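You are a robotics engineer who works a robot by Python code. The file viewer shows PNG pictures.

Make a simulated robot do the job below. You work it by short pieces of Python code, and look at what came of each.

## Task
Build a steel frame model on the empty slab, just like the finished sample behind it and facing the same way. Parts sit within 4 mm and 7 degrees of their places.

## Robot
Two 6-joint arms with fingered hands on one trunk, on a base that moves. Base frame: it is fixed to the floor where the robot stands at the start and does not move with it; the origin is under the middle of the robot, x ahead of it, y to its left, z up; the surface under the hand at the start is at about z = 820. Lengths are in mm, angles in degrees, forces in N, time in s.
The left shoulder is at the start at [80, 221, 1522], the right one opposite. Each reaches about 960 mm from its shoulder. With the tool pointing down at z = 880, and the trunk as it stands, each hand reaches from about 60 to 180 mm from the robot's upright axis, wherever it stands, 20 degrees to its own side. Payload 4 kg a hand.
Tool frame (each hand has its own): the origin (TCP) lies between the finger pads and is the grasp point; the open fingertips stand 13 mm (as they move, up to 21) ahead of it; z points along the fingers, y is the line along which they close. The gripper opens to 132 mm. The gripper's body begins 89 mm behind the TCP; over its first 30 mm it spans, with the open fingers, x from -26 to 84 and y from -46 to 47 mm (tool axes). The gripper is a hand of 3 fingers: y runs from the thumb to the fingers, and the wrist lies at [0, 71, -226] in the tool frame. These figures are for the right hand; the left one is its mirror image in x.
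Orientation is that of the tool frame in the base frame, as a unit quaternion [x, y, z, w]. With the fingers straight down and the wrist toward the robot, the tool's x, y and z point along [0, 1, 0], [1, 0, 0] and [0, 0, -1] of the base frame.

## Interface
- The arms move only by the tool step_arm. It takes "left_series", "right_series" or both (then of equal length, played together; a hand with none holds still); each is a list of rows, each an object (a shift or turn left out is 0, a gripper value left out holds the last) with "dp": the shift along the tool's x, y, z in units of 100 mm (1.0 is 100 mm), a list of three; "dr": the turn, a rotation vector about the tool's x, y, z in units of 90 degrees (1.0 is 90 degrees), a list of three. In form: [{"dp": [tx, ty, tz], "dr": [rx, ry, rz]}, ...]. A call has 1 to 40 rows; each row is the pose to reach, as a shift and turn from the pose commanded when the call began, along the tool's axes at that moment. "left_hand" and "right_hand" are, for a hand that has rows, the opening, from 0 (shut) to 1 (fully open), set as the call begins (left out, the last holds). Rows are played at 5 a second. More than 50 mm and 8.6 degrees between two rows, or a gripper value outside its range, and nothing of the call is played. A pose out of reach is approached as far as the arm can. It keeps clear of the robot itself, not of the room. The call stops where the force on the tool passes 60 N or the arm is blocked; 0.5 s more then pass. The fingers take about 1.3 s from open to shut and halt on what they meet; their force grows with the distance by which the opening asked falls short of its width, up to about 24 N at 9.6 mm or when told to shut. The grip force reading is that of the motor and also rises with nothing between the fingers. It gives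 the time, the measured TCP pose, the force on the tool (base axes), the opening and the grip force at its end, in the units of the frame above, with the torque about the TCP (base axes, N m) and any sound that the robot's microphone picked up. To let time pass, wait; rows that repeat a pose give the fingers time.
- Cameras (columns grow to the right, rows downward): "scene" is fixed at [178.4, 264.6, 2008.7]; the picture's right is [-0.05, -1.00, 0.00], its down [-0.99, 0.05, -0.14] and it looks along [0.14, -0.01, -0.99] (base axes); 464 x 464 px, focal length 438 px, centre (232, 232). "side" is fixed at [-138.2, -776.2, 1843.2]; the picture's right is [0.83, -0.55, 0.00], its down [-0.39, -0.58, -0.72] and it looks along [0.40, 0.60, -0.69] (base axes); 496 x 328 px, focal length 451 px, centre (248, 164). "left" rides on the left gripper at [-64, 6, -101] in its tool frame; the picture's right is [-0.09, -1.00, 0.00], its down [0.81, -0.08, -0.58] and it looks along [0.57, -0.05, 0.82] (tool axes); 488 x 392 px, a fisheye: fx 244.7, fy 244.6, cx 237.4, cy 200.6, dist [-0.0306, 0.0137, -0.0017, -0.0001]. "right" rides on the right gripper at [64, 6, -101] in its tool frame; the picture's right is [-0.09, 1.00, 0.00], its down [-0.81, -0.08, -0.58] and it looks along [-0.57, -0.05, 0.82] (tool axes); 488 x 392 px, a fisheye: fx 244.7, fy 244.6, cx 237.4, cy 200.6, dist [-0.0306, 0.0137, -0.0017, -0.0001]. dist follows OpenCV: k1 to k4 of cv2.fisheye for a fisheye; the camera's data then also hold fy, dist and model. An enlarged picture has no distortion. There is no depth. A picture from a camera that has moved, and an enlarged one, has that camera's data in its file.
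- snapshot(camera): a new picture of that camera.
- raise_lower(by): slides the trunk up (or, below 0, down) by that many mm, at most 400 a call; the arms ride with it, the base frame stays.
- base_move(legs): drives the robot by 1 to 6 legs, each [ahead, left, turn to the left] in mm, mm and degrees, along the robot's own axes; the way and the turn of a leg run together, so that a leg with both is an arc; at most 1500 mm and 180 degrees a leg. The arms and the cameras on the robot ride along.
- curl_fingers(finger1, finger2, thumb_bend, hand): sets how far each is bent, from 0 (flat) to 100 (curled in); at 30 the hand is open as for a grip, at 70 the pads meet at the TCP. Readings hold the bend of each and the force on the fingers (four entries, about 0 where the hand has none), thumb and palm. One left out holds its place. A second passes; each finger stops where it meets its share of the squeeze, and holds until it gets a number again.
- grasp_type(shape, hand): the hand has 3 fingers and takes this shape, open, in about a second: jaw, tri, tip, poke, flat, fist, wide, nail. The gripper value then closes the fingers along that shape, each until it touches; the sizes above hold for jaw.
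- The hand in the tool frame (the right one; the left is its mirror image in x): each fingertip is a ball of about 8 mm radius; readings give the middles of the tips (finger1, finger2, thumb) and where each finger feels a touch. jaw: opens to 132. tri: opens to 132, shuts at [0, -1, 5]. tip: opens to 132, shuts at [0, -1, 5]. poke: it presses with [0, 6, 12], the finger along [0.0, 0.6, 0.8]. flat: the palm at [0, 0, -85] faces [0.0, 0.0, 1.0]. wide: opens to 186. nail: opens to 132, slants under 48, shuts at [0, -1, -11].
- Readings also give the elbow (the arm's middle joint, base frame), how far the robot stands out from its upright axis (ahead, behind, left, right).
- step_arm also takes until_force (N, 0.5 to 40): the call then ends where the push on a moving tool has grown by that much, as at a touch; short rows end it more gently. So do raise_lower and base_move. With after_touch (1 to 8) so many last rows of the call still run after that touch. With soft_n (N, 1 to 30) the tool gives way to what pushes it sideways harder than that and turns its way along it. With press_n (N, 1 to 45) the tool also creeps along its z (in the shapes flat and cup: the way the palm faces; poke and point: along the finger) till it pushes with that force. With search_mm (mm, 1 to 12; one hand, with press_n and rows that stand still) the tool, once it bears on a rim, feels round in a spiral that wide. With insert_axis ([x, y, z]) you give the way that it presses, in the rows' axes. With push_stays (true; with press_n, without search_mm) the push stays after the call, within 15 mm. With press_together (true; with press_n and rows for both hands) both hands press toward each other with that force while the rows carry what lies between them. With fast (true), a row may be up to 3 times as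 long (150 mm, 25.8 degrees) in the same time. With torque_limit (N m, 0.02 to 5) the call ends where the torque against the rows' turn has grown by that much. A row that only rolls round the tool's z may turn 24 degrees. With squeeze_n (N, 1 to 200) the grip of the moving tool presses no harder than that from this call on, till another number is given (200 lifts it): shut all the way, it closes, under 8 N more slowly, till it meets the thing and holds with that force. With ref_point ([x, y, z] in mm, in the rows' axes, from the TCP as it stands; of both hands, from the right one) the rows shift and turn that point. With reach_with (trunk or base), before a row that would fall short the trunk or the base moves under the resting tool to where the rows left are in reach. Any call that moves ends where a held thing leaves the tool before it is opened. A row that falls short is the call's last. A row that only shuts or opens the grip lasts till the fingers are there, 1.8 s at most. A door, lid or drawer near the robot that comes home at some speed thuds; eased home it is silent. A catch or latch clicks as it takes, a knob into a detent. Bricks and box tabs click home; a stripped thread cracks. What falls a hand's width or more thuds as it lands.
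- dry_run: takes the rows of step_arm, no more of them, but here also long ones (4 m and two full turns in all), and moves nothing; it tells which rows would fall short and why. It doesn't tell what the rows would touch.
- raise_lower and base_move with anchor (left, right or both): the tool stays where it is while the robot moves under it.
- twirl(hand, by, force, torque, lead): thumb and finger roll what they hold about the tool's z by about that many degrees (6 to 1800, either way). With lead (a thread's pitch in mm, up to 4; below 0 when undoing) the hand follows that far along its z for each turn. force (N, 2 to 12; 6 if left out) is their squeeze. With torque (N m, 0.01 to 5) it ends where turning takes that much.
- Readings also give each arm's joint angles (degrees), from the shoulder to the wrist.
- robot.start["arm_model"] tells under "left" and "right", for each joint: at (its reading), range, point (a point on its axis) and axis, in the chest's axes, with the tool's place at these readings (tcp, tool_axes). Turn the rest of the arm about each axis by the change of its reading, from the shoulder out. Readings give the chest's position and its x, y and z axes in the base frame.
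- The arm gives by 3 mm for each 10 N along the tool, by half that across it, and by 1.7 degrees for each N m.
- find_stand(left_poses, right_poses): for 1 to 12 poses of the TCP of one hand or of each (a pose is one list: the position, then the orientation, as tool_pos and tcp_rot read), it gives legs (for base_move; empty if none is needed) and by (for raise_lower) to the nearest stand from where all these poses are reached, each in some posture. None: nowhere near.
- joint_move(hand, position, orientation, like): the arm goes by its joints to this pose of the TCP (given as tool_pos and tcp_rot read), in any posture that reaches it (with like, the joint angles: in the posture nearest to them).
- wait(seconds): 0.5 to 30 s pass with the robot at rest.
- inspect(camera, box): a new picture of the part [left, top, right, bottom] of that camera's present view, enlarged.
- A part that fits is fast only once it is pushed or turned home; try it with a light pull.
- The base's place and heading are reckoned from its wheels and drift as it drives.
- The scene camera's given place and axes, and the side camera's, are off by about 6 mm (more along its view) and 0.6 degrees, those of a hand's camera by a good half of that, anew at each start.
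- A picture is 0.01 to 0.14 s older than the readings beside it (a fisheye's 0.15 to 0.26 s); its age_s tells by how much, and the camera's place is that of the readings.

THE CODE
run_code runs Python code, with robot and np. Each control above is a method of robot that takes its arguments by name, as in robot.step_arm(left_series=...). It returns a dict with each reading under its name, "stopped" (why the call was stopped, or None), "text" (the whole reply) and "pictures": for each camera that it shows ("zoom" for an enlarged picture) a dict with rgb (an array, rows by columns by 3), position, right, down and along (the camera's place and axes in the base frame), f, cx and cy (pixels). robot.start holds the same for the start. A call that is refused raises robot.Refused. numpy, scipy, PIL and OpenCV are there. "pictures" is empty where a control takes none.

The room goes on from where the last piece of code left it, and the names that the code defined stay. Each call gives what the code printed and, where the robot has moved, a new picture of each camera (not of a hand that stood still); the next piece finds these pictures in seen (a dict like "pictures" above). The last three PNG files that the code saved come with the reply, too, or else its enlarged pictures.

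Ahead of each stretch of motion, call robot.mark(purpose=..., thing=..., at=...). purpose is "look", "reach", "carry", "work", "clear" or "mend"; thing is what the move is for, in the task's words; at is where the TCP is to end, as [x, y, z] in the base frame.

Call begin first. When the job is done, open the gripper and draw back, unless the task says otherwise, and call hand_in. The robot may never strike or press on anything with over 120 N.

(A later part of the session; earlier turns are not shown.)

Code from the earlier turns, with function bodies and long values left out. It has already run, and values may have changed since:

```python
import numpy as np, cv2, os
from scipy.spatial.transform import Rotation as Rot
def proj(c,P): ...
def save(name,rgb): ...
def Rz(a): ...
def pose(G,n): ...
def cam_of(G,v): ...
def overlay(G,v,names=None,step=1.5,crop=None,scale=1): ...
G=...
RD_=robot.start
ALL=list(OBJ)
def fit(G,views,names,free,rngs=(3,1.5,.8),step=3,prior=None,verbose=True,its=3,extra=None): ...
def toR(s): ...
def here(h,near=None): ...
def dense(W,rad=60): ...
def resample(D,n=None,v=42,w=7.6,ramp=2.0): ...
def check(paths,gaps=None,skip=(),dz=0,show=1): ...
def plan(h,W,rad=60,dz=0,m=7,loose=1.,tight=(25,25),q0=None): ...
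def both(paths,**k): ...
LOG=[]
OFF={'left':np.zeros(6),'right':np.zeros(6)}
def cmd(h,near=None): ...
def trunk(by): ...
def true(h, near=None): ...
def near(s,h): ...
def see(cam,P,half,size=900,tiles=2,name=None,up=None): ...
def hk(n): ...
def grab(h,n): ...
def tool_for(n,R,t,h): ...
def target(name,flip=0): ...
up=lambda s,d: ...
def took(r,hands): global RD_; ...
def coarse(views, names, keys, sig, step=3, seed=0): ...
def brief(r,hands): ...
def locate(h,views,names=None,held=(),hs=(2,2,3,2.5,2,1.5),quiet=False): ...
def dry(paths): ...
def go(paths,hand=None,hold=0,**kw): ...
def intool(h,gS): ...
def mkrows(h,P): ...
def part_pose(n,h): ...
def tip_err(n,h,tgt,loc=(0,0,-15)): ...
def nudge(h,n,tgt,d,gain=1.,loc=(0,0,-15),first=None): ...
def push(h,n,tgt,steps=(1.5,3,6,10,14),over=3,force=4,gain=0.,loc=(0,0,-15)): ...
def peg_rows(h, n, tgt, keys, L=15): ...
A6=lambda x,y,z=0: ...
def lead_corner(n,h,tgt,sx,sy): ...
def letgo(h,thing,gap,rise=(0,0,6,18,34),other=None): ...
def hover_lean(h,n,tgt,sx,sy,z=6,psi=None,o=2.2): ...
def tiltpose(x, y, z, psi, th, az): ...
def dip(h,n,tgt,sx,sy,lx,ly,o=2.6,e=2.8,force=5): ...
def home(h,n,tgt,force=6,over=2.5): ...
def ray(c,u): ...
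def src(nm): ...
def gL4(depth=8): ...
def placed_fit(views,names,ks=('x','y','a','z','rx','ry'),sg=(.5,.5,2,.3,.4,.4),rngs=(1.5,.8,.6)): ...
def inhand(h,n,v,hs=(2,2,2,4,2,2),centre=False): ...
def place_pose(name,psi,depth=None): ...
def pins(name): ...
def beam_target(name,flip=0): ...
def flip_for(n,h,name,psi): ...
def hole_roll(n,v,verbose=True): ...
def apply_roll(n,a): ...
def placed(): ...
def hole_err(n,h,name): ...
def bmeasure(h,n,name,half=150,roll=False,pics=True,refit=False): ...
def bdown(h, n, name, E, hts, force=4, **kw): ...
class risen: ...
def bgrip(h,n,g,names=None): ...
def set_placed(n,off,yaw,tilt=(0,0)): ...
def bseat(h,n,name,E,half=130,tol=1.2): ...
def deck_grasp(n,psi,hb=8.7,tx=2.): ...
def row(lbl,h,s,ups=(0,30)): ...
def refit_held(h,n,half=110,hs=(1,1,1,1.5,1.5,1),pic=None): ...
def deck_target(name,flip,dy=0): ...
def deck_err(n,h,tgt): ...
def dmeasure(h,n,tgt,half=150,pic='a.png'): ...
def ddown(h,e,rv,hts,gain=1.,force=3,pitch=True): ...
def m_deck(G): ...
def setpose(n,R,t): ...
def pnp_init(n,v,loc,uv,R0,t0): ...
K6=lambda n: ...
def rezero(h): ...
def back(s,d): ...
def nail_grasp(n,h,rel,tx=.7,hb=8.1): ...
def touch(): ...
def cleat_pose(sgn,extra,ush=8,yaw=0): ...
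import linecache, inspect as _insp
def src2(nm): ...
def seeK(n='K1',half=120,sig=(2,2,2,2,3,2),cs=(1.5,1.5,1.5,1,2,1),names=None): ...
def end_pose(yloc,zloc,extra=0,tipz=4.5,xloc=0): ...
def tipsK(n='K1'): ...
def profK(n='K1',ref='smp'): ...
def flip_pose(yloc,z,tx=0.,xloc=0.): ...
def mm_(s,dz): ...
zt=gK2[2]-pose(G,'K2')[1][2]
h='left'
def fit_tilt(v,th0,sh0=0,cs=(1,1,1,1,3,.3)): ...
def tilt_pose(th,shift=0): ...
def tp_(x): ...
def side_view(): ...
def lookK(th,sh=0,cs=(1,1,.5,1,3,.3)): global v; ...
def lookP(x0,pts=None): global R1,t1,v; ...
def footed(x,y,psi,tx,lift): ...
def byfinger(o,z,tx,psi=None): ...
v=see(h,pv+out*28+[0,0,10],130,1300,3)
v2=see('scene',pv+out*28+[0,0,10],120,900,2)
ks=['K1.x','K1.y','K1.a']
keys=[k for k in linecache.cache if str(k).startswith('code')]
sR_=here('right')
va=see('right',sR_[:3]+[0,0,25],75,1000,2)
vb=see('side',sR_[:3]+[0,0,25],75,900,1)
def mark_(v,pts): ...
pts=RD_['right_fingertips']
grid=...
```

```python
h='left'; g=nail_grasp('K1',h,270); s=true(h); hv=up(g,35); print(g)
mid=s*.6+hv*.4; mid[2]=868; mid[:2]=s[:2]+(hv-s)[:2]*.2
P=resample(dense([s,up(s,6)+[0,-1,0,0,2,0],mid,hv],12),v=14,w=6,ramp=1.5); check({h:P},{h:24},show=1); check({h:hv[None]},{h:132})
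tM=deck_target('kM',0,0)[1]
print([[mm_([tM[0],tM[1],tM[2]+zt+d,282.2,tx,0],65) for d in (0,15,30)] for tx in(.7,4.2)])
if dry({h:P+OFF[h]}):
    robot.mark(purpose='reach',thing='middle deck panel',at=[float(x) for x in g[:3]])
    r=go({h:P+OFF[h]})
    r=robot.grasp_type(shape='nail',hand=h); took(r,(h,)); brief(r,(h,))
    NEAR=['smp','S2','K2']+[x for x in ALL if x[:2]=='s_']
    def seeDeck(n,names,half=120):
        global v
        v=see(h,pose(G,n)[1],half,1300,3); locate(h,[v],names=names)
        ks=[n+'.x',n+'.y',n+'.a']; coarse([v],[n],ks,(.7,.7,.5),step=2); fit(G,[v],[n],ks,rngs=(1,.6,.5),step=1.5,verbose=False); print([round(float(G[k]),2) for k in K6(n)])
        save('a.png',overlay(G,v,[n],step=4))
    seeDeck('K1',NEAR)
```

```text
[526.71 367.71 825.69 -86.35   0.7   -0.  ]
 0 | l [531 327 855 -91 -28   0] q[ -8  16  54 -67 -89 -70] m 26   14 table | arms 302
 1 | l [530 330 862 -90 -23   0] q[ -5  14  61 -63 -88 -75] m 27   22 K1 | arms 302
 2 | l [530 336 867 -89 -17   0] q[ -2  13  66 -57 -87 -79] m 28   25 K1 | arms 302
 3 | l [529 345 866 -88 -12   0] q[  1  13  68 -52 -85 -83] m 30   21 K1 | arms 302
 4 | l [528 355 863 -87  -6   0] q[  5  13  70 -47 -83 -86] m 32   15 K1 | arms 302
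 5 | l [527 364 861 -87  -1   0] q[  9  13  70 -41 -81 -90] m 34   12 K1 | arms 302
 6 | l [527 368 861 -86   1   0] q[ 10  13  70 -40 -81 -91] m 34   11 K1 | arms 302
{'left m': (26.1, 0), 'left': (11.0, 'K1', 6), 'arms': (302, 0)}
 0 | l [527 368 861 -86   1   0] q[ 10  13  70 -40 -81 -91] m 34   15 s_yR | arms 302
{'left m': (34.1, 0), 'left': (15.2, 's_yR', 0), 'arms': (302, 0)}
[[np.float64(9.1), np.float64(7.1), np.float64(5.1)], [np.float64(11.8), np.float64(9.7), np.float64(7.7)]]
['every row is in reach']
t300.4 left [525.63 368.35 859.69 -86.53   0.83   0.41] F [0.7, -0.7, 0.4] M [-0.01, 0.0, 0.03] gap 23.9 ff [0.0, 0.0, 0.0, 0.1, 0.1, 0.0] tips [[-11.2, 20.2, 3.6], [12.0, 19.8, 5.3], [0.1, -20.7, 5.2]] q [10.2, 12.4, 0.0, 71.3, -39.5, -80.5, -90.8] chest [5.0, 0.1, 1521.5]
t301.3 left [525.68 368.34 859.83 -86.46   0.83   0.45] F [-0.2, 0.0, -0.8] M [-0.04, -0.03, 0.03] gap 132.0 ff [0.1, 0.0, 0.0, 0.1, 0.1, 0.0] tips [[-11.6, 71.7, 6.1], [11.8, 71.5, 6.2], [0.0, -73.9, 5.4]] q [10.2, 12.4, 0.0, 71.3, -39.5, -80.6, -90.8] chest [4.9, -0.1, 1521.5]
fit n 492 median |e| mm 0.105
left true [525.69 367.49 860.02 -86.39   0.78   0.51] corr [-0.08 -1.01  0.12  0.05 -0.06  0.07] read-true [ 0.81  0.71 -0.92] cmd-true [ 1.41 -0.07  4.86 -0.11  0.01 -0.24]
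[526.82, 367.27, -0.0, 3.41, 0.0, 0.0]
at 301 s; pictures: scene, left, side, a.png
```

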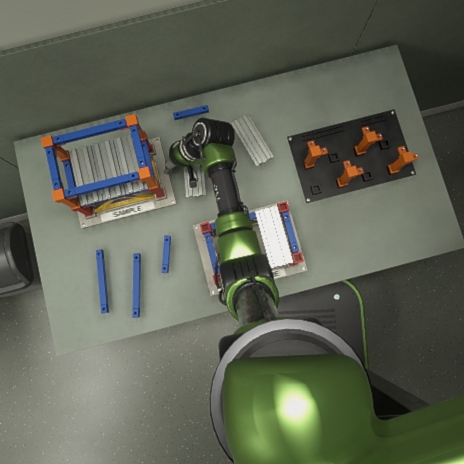

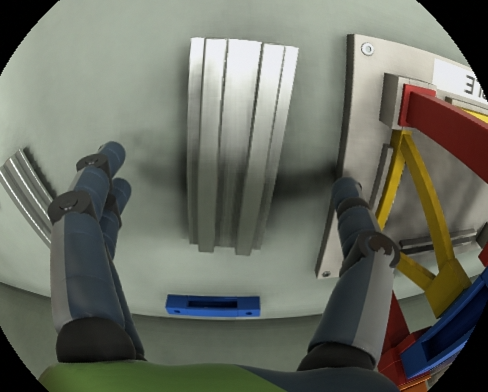

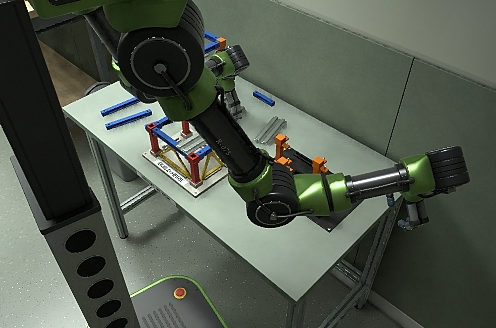

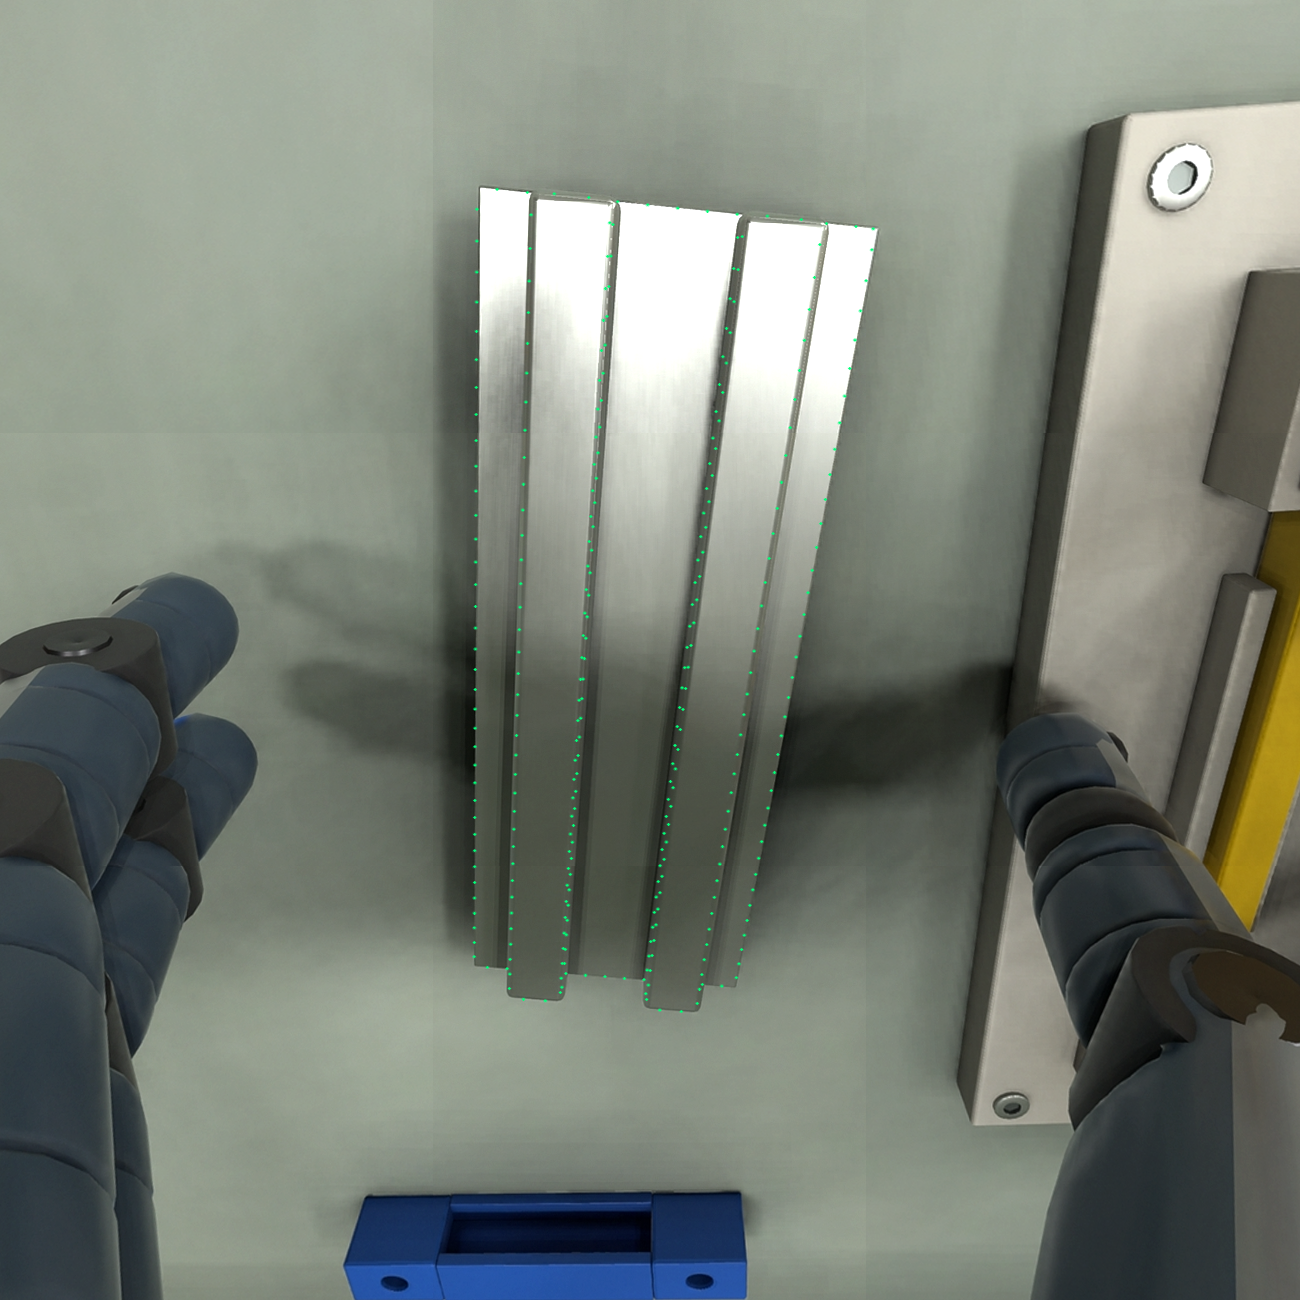

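```python
g=nail_grasp('K1',h,270); P=np.array([back(g,d) for d in(32,28,23,18,14,11,10)])+OFF[h]
r=go({h:P},hand={h:41.5/132},hold=1); touch(); seeDeck('K1',NEAR); g=nail_grasp('K1',h,270); intool(h,g); tipsK()
```

```text
t303.3 left [525.91 367.65 835.73 -86.33   1.25  -0.23] F [-0.4, 0.1, 0.3] M [0.0, -0.05, 0.01] gap 42.4 ff [0.1, 0.0, 0.1, 0.1, 0.0, 0.0] tips [[-12.2, 28.2, -10.6], [12.2, 28.3, -10.6], [-0.4, -29.3, -12.5]] q [10.2, 14.2, 0.0, 64.8, -39.7, -77.3, -88.2] chest [5.0, -0.0, 1521.5]
[]
fit n 415 median |e| mm 0.117
left true [527.27 367.02 836.04 -86.37   1.32  -0.15] corr [ 1.19 -0.49  0.22 -0.06 -0.09 -0.03] read-true [-0.07  1.58 -0.24] cmd-true [ 0.96  0.15  4.51 -0.33 -0.6  -0.1 ]
[526.85, 367.23, -0.0, 3.43, 0.0, 0.0]
tool off by (tool axes) [  0.4    0.22 -10.35] [ 0.2   0.62 -0.15]
[516.89 338.36 847.32] [-11.67 -28.22  27.26]
[541.25 339.8  847.26] [ 12.73 -28.24  27.2 ]
[525.03 396.52 847.87] [-0.07 29.35 27.81]
at 303 s; pictures: scene, left, side, a.png
```

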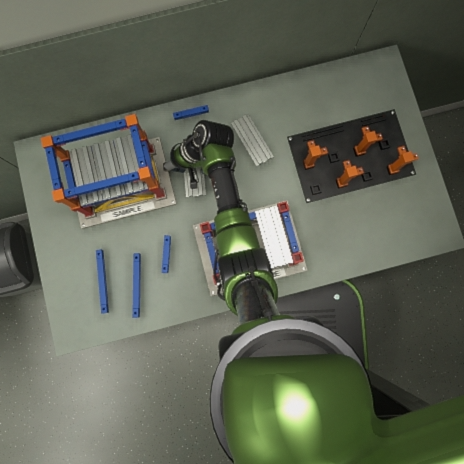

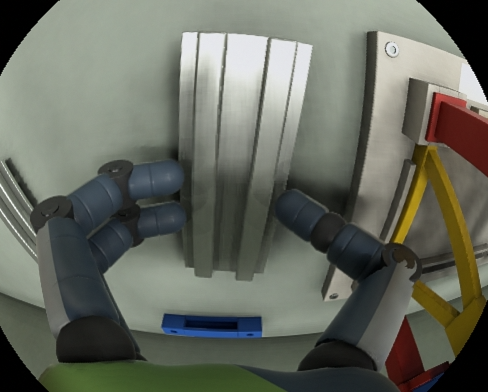

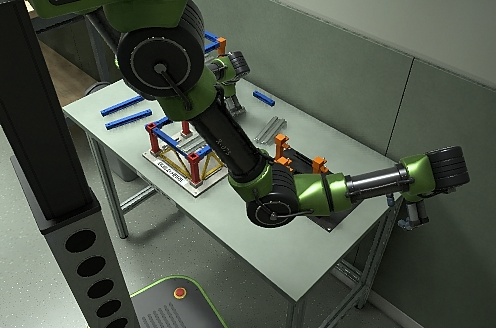

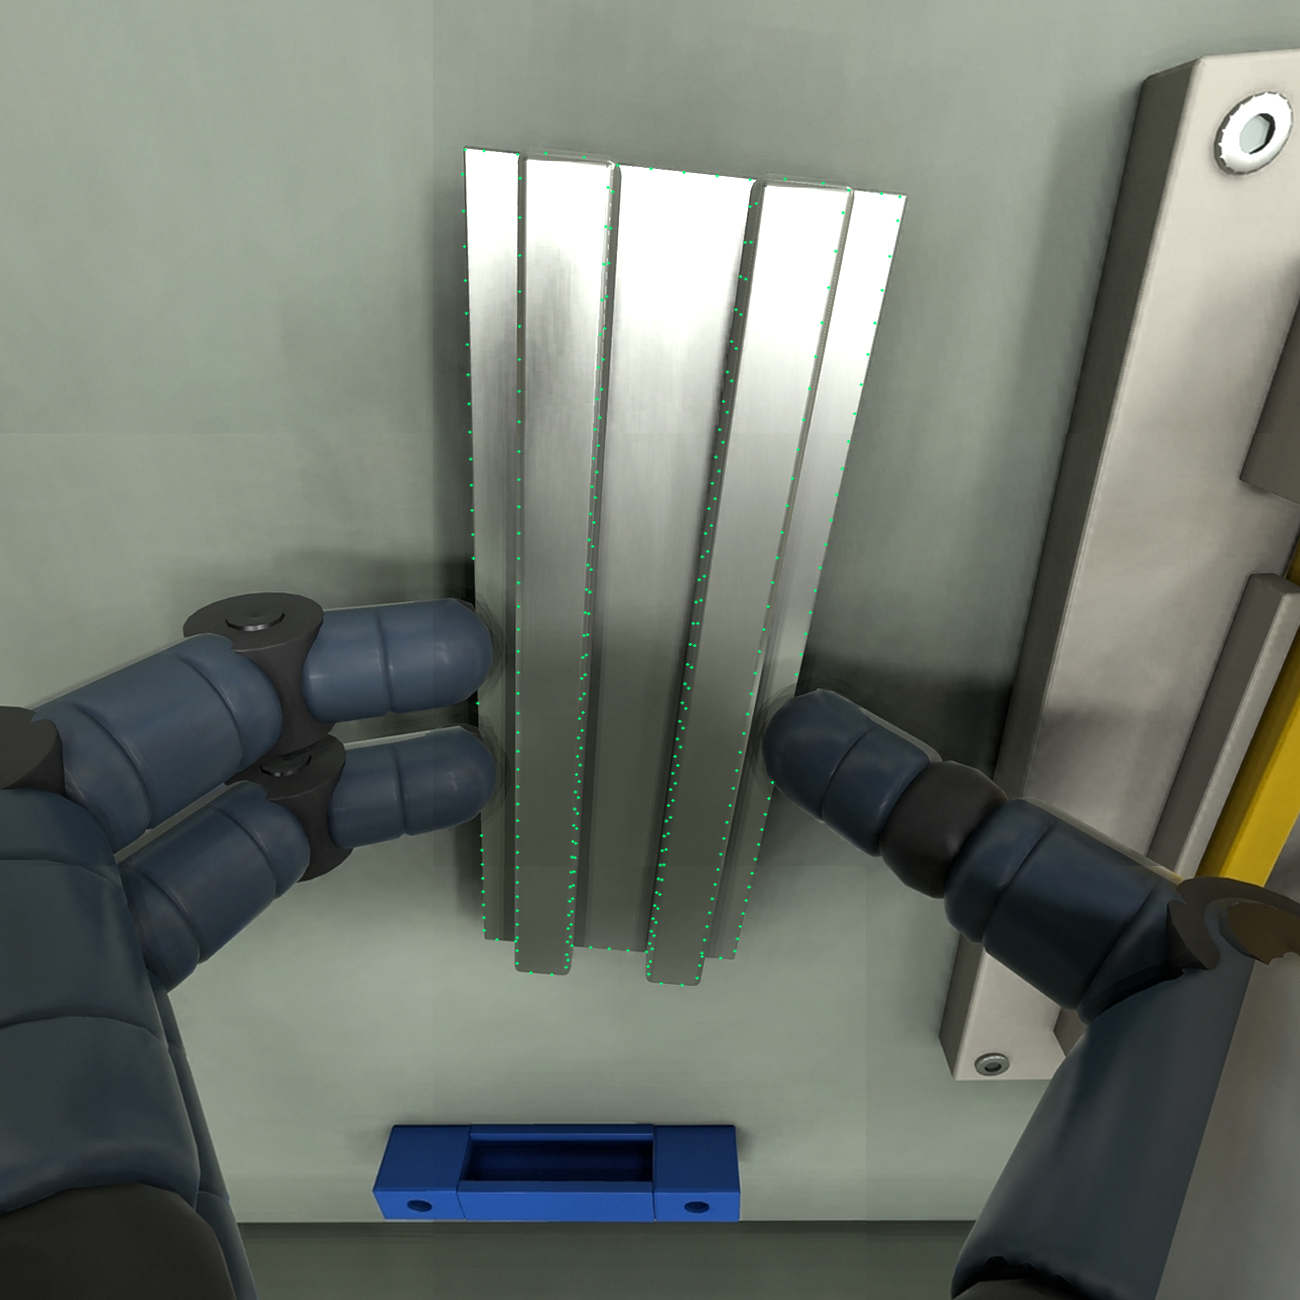

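```python
go({h:np.array([back(g,d)+OFF[h] for d in(6,3,1,-1,-2.5)])},until_force=2.5); touch()
seeDeck('K1',NEAR); tipsK()
```

```text
t304.8 left [526.84 368.76 828.1  -86.81   0.33  -0.15] F [-0.1, -0.5, -0.3] M [0.03, 0.0, 0.0] gap 41.9 ff [0.0, 0.1, 0.0, 0.0, 0.1, 0.1] tips [[-11.4, 30.0, -10.8], [12.0, 29.1, -11.0], [-0.4, -29.3, -12.5]] q [9.9, 14.4, 0.0, 62.9, -40.8, -76.0, -87.0] chest [5.3, 0.2, 1521.5]
  >> stopped in row 5 (left hand): the force on the tool changed by as much as was asked; the commanded pose now lies on the row's line, as far along as the tool got []
[]
fit n 374 median |e| mm 0.131
left true [526.58 367.39 827.89 -86.8    0.4   -0.15] corr [-0.26 -1.25 -0.2  -0.07  0.    0.01] read-true [ 0.12  1.31 -1.09] cmd-true [ 1.25 -0.13  4.49 -0.1  -0.3   0.06]
[526.92, 367.11, -0.0, 3.47, 0.0, 0.0]
[516.89 336.88 838.93] [-11.84 -29.57  18.87]
[540.21 339.09 839.06] [ 11.57 -28.78  19.  ]
[524.57 396.71 840.18] [-0.55 29.69 20.12]
at 305 s; pictures: scene, left, side, a.png
```

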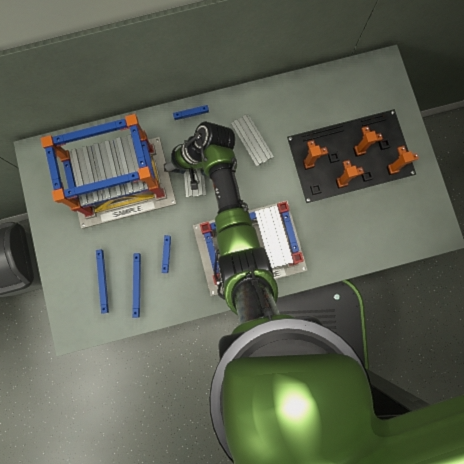

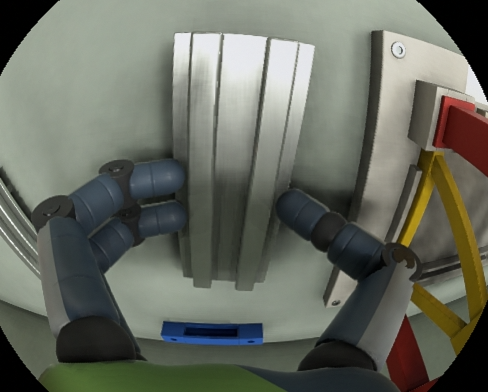

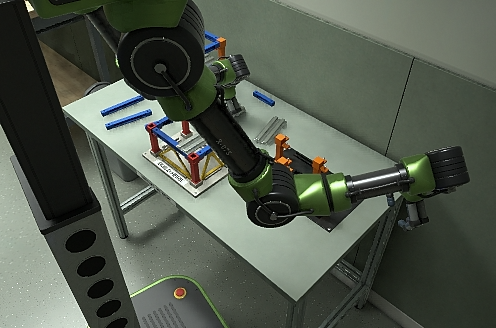

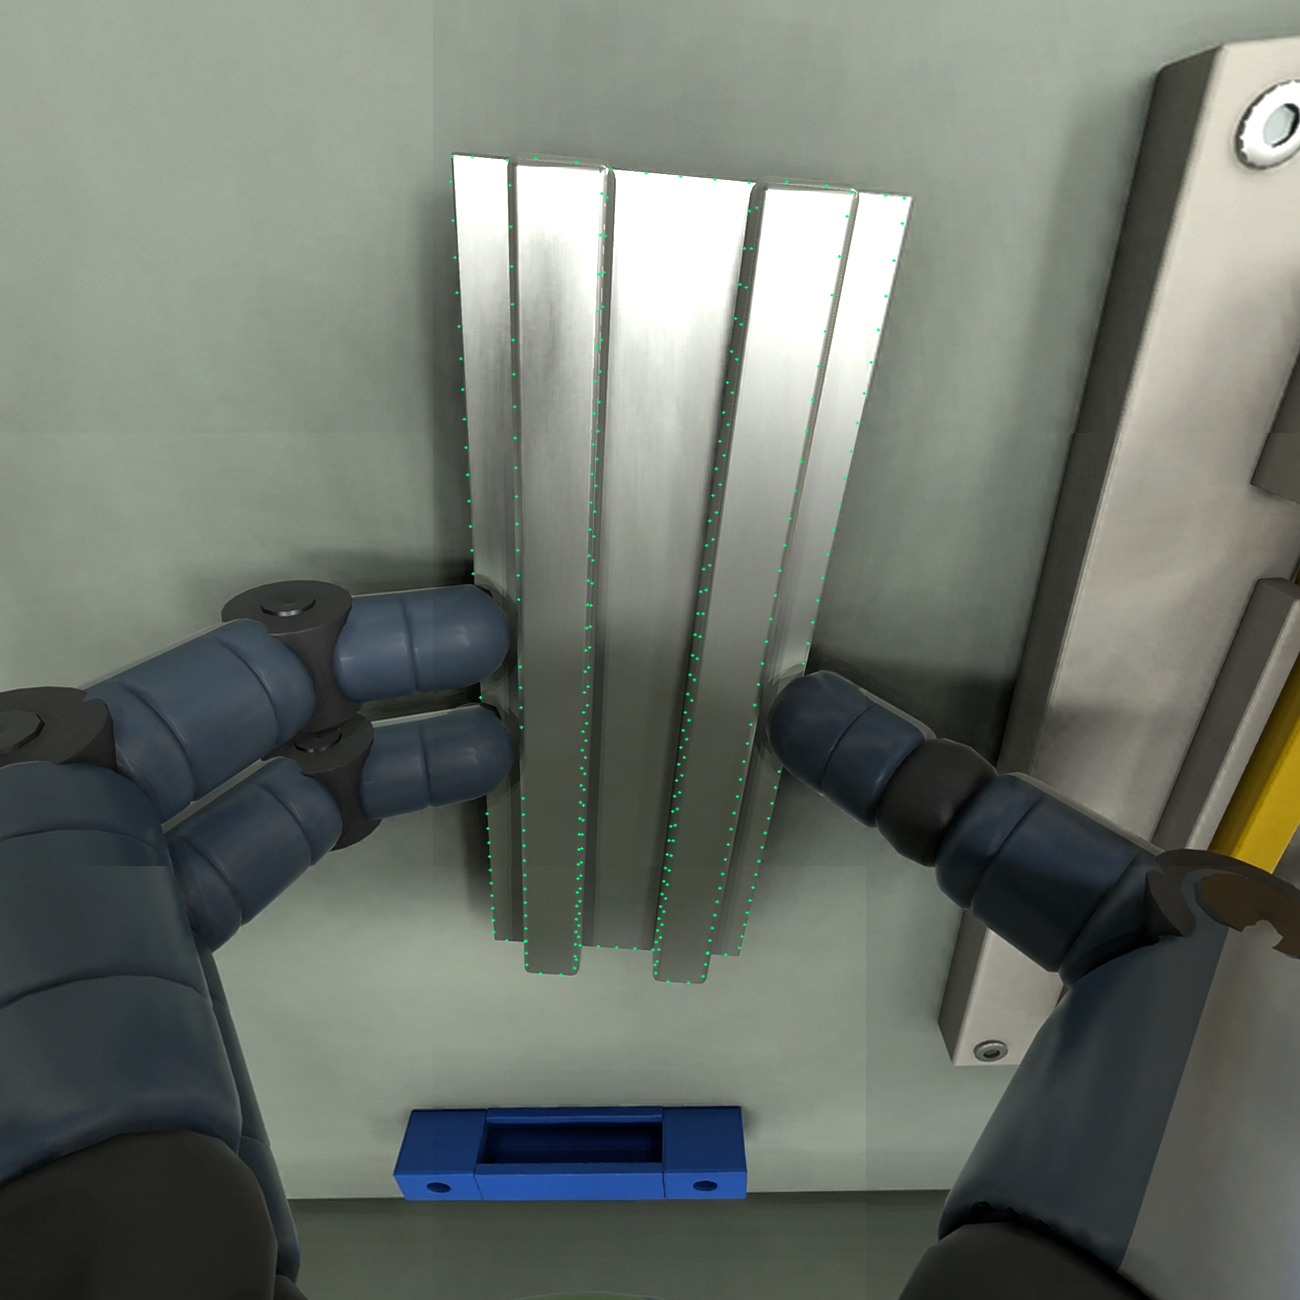

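```python
c=cmd(h); e=up(c,-1.3); e[4]+=.3
go({h:e[None]},hold=3,press_n=3); touch()
go({h:cmd(h)[None]},hand={h:0},hold=4,squeeze_n=7,press_n=3); touch()
seeDeck('K1',NEAR); tipsK()
```

```text
t305.7 left [525.61 368.93 827.56 -86.83   0.62  -0.07] F [0.6, -1.5, 4.4] M [-0.09, 0.0, -0.02] gap 42.0 ff [2.2, 2.1, 0.0, 0.0, 0.2, 0.0] tips [[-11.4, 30.0, -10.8], [11.7, 28.7, -10.7], [-0.4, -29.3, -12.5]] q [10.1, 14.4, 0.0, 62.8, -40.7, -75.7, -87.0] chest [3.3, -1.6, 1521.6]
['left_touch: [[-10.9, 24.4, -3.8], [11.4, 23.1, -3.2], -]']
t306.9 left [525.54 369.25 827.54 -86.81   0.73  -0.17] F [0.4, 1.5, 1.8] M [0.1, -0.02, -0.03] gap 38.0 ff [3.4, 3.9, 0.0, 0.0, 9.0, 0.0] tips [[-12.1, 27.5, -11.0], [12.3, 27.1, -11.0], [0.4, -28.4, -12.0]] q [10.1, 14.5, 0.0, 62.7, -40.6, -75.8, -87.1] chest [4.1, -1.2, 1522.3]
['left_touch: [[-11.6, 20.6, -10.9], [12.1, 21.3, -9.5], [0.1, -27.5, -1.3]]']
fit n 372 median |e| mm 0.135
left true [525.79 368.01 827.4  -86.82   0.72  -0.18] corr [ 0.27 -1.25 -0.14  0.01  0.01 -0.01] read-true [0.71 0.09 0.  ] cmd-true [ 2.03 -0.74  4.49 -0.08 -0.32  0.08]
[526.87, 367.18, -0.0, 3.22, 0.0, 0.0]
[515.26 340.02 838.78] [-13.12 -26.47  18.72]
[539.6  341.77 838.7 ] [ 11.28 -26.09  18.64]
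[524.65 396.54 839.04] [-0.57 29.43 18.98]
at 307 s; pictures: scene, left, side, a.png
```

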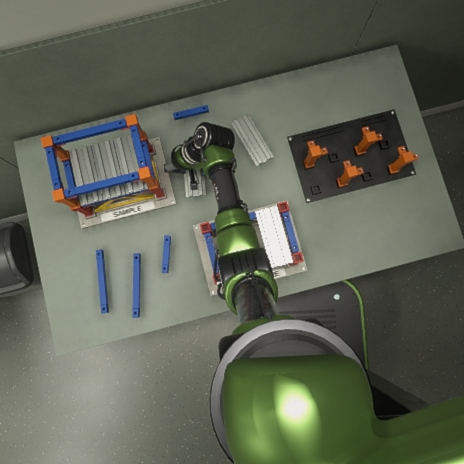

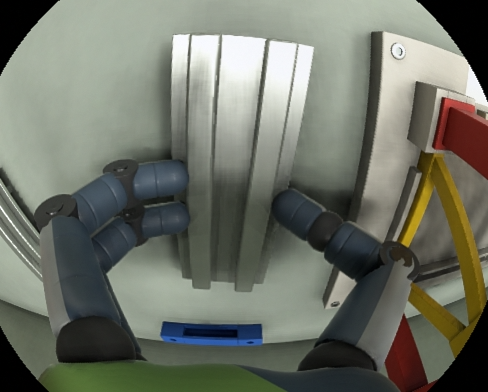

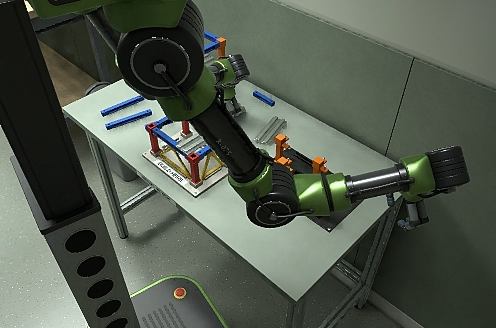

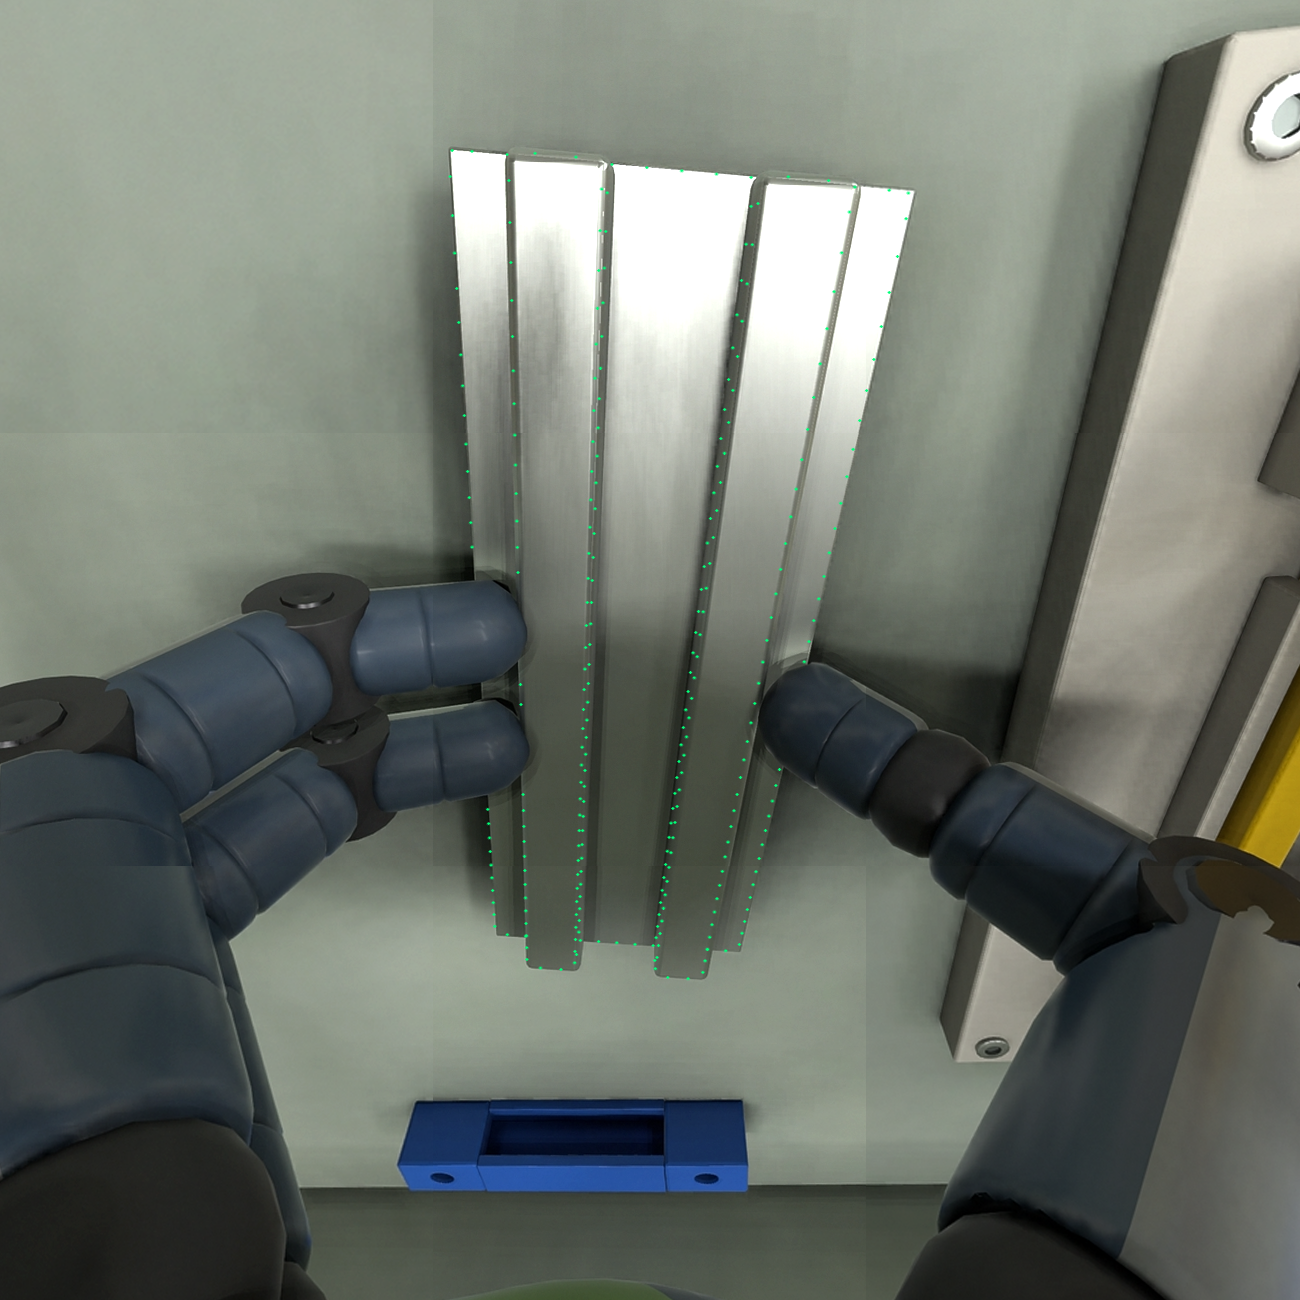

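```python
grab(h,'K1'); fl=flip_for('K1',h,'kM',282); tgM=deck_target('kM',fl,0.3); sM=near(tool_for('K1',*tgM,h),h); print(sM)
robot.mark(purpose='carry',thing='middle deck panel',at=[float(x) for x in sM[:3]])
c=cmd(h); go({h:np.array([up(c,d) for d in(2,5,9)])}); touch()
def heldDeck(n,pic='a.png'):
    global v
    v=see(h,true(h)[:3],110,1200,3); ks=hk(n); pr={k:(G[k],s_) for k,s_ in zip(ks,(1,1,1,1,1,1))}
    coarse([v],[n],ks,(.7,.7,.7,.5,.7,.5),step=2); fit(G,[v],[n],ks,rngs=(1,.6,.5),step=1.5,prior=pr,verbose=False); print('held',np.round([G[k] for k in ks],2))
    if pic: save(pic,overlay(G,v,[n],step=4))
heldDeck('K1')
```

```text
in hand [1.05 0.79 7.35]
[302.35 222.75 950.18 -77.8    0.72  -0.18]
t308.3 left [525.68 368.06 835.29 -86.86   0.8   -0.21] F [-0.4, -0.5, -1.8] M [0.02, 0.01, -0.01] gap 38.3 ff [3.2, 3.5, 0.0, 0.0, 6.3, 0.1] tips [[-12.1, 27.5, -11.0], [12.3, 27.1, -11.0], [0.4, -28.4, -12.0]] q [10.2, 13.8, 0.0, 65.1, -40.1, -77.1, -88.4] chest [5.0, -1.4, 1521.3]
['left_touch: [[-12.3, 21.3, -10.3], [12.9, 21.4, -9.8], [1.3, -26.8, -1.7]]']
held [ 1.03  0.61  7.25  1.04 -0.04 -0.02]
at 308 s; pictures: scene, left, side, a.png
```

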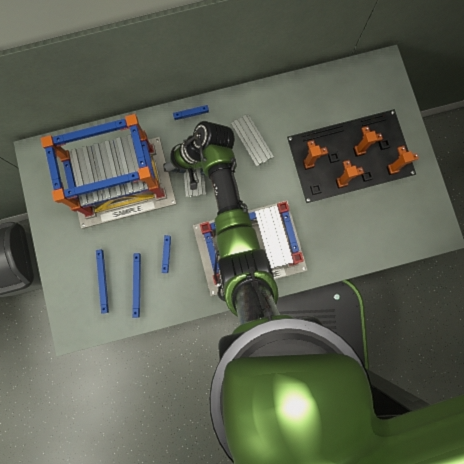

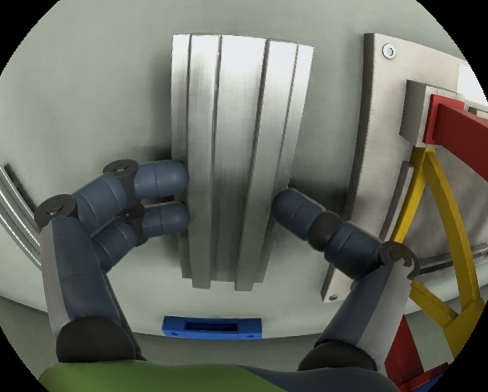

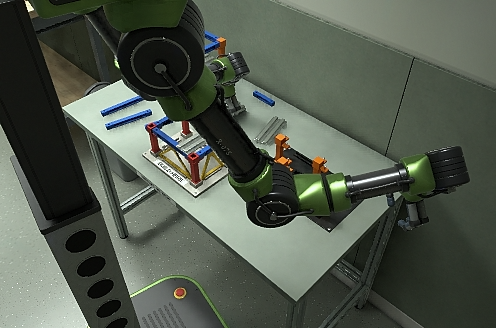

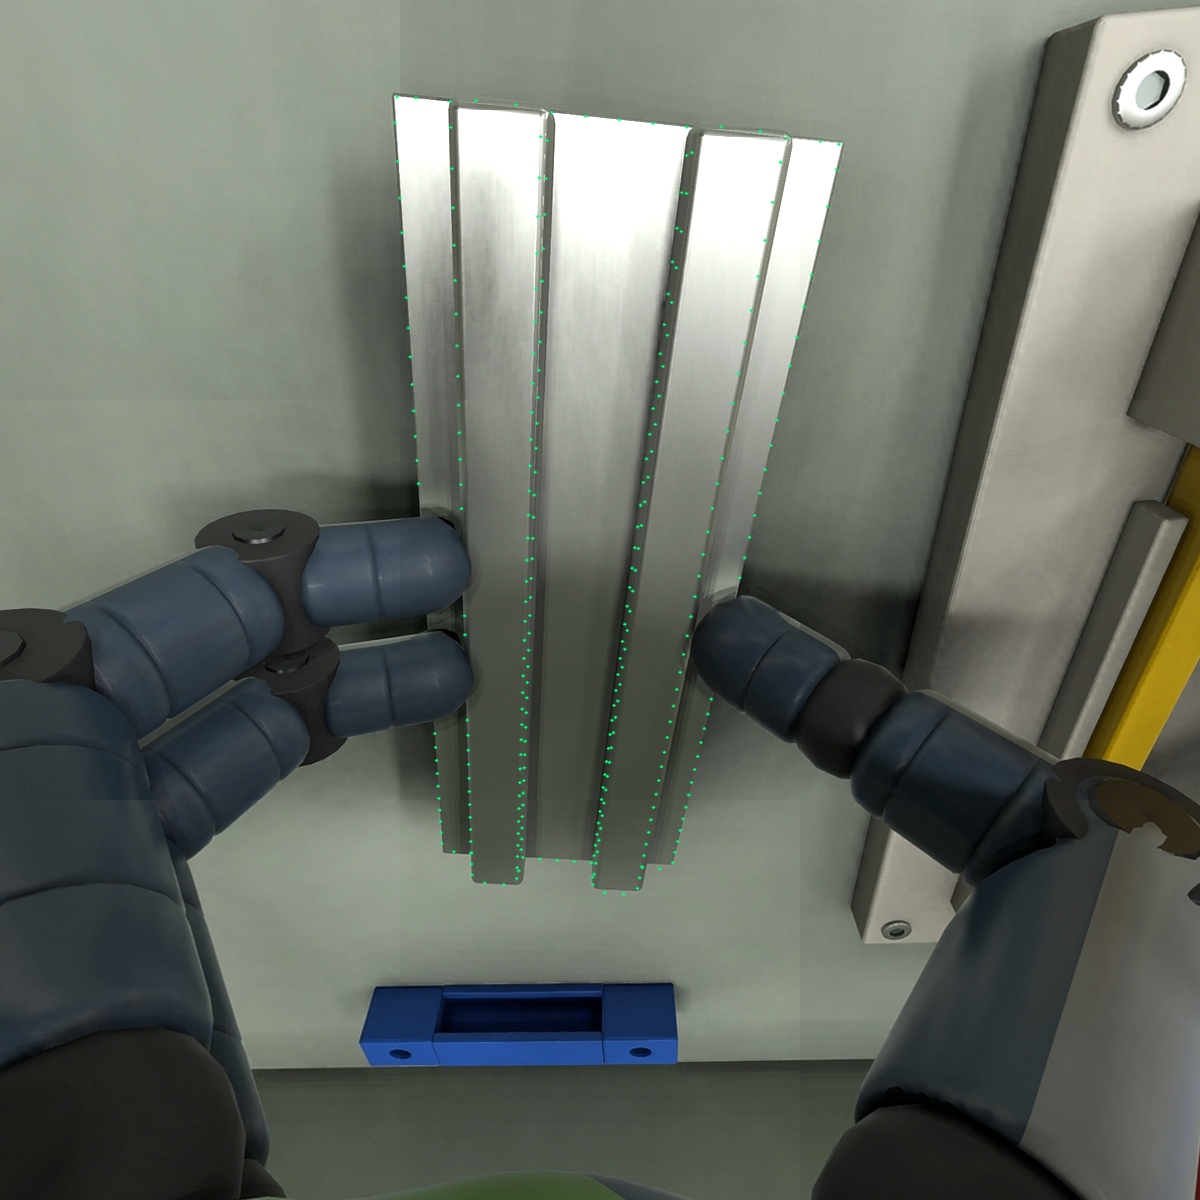

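```python
def lean_deck(n,tgt,deg):
    # panel pose leaning about its thumb-side edge (finger side up)
    R,t=tgt; A_=Rz(G['slab.a']); pv_=t+A_@[0,G['kw'],G['k0']]; Rl=Rot.from_rotvec(np.radians(-deg)*A_[:,0]).as_matrix(); return Rl@R,pv_+Rl@(t-pv_)
tlM=lean_deck('K1',tgM,3.5); sM=near(tool_for('K1',*tlM,h),h); print(sM)
r=trunk(65); touch(); heldDeck('K1',None)
s=true(h); v=see(h,s[:3]-[0,0,60],150,1200,3); locate(h,[v],names=NEAR); s=true(h)
m1=s*.62+sM*.38; m1[2]=980; m1[1]-=12
D=plan(h,[s,m1,up(sM,22),up(sM,14)],rad=[70,14]); PP=both({h:D},v=34); check(PP,{h:39},show=1); dry({h:PP[h]+OFF[h]})
```

```text
[302.35 222.82 951.72 -77.82   5.26  -0.13]
t309.6 left [524.91 369.14 899.11 -86.71   0.85  -0.19] F [-0.5, -0.4, -1.6] M [0.0, -0.03, 0.01] gap 38.3 ff [3.2, 3.3, 0.1, 0.0, 6.2, 0.0] tips [[-12.1, 27.5, -11.0], [12.3, 27.1, -11.0], [0.4, -28.4, -12.0]] q [10.1, 13.7, 0.0, 65.5, -40.1, -77.4, -88.6] chest [3.0, -1.0, 1583.0]
t309.6 right [ 542.18 -400.75 1075.51 -103.06   -0.34   -0.16] F [-0.6, 0.0, 0.3] M [-0.01, -0.01, 0.01] gap 42.3 ff [0.1, 0.1, 0.0, 0.0, 0.0, 0.0] tips [[12.0, 29.8, -11.0], [-11.5, 28.7, -11.2], [0.0, -30.8, -11.5]] q [29.5, 20.8, 0.0, 84.7, 42.2, -112.4, 87.8] chest [3.0, -1.0, 1583.0]
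trunk moved 61.700000000000045
['left_touch: [[-11.9, 20.9, -10.4], [11.9, 21.5, -10.9], [0.4, -27.1, -2.0]]']
held [ 1.01  0.67  7.11  0.48 -0.29 -0.08]
fit n 885 median |e| mm 0.116
left true [525.05 367.59 897.59 -86.85   0.88  -0.19] corr [ 0.12 -1.35 -1.53 -0.02 -0.   -0.14] read-true [0.15 0.71 0.81] cmd-true [ 2.77 -0.33  8.3  -0.05 -0.48  0.09]
 0 | l [520 364 903 -87   1   0] q[ 10  13  67 -40 -78 -89] m 37   27 s_1R held   63 s_rFR | arms 302
 1 | l [505 352 917 -86   1   0] q[  9   9  74 -39 -82 -90] m 33   35 s_rFR held   71 s_rFR | arms 302
 2 | l [484 335 937 -85   2   0] q[  7   5  83 -38 -87 -91] m 28   45 s_oFR held   53 p_1B | arms 302
 3 | l [463 319 955 -84   2   0] q[  5   2  90 -38 -92 -91] m 23   58 s_oFR held   29 p_1B | arms 302
 4 | l [438 302 968 -83   3   0] q[  3  -2  97 -38 -96 -90] m 19   55 p_1B held   16 p_rBL | arms 302
 5 | l [412 285 975 -82   3   0] q[  1  -6 103 -37 -99 -89] m 16   31 p_1B held   19 p_1B | arms 302
 6 | l [384 269 977 -81   4   0] q[  -1  -11  107  -36 -101  -86] m 14   17 p_1B held   26 p_1B | arms 302
 7 | l [355 253 976 -80   4   0] q[  -4  -15  110  -36 -103  -82] m 12   13 p_1B held   25 p_1B | arms 302
 8 | l [327 237 975 -79   5   0] q[  -8  -19  113  -34 -105  -77] m 10   15 p_kR held   18 p_1B | arms 302
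 9 | l [306 225 972 -78   5   0] q[ -11  -22  115  -33 -106  -73] m  9    8 p_kR held   14 p_1B | arms 302
10 | l [302 223 966 -78   5   0] q[ -11  -22  114  -33 -105  -72] m 10    3 p_kR held    8 p_1B | arms 302
{'left m': (9.2, 9), 'left': (3.1, 'p_kR', 10), 'arms': (302, 0)}
['every row is in reach']
at 310 s; pictures: scene, right, left, side, 2101_zoom.png, 2102_zoom.png, 2103_zoom.png
```

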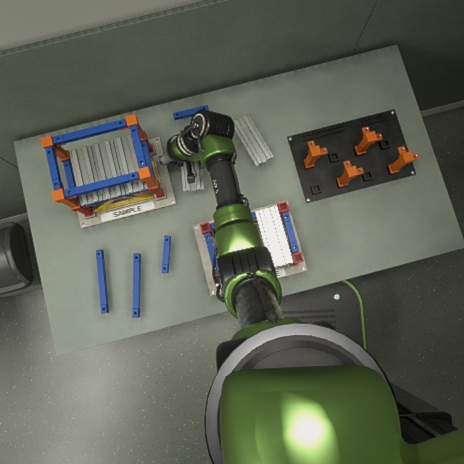

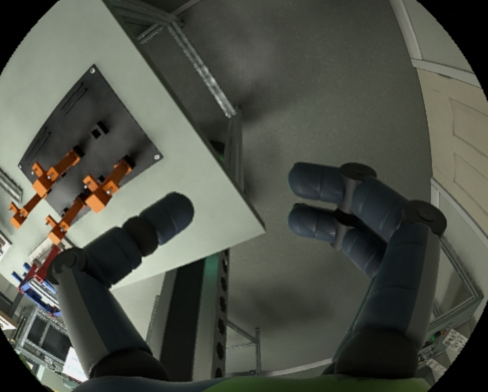

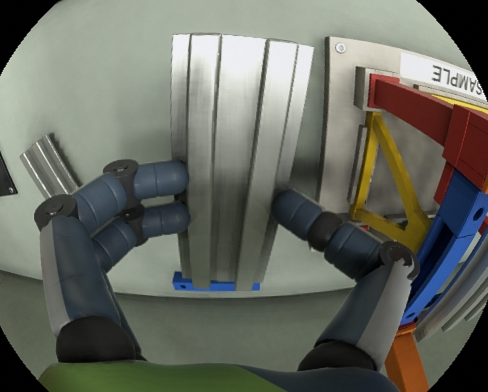

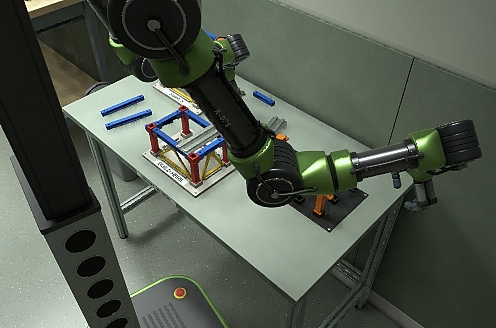

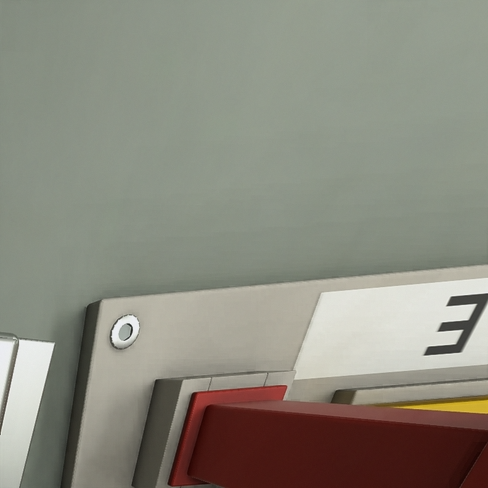

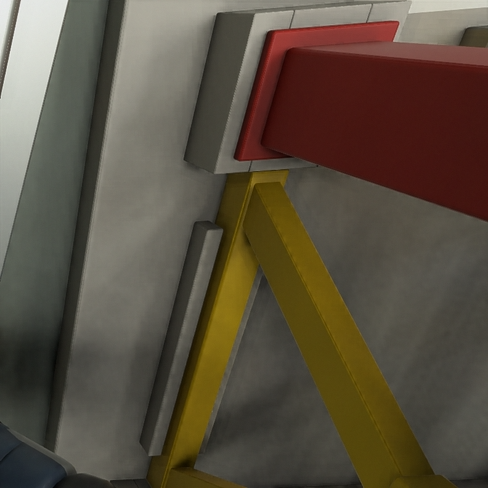

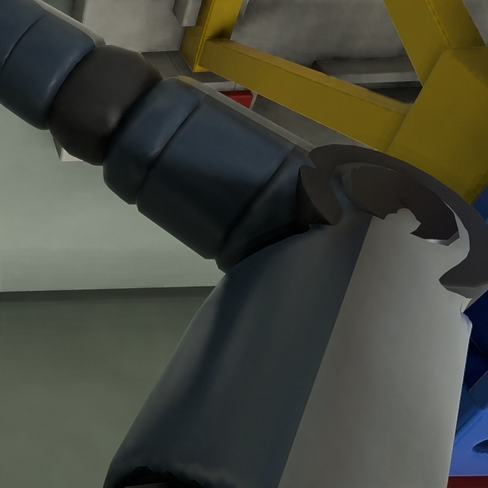

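```python
go({h:PP[h]+OFF[h]},hold=1); touch(); e,rv=dmeasure(h,'K1',tlM,half=130)
```

```text
t312.2 left [302.37 223.35 969.71 -77.54   4.95   0.05] F [0.8, 0.3, -1.3] M [-0.04, 0.03, 0.03] gap 38.3 ff [2.9, 3.1, 0.0, 0.0, 6.1, 0.0] tips [[-12.1, 27.5, -11.0], [12.3, 27.1, -11.0], [0.4, -28.4, -12.0]] q [-11.5, -22.2, 0.0, 115.0, -33.1, -105.7, -71.7] chest [3.5, 0.1, 1582.8]
['left_touch: [[-12.1, 19.8, -11.1], [10.4, 20.8, -10.2], [0.5, -27.3, -2.7]]']
fit n 1072 median |e| mm 0.144
left true [303.44 223.21 969.88 -77.93   4.98  -0.07] corr [ 1.19  0.38  0.3  -0.05  0.11 -0.4 ] read-true [-0.54  0.09 -1.88] cmd-true [ 1.68 -0.72  4.13  0.06 -0.19  0.02]
held [ 0.96  0.66  7.08  0.56 -0.74  0.01]
panel vs place (slab axes) [ 1.08  0.14 18.34] turn [-0.2   0.63 -0.2 ]
at 312 s; pictures: scene, left, side, a.png
```

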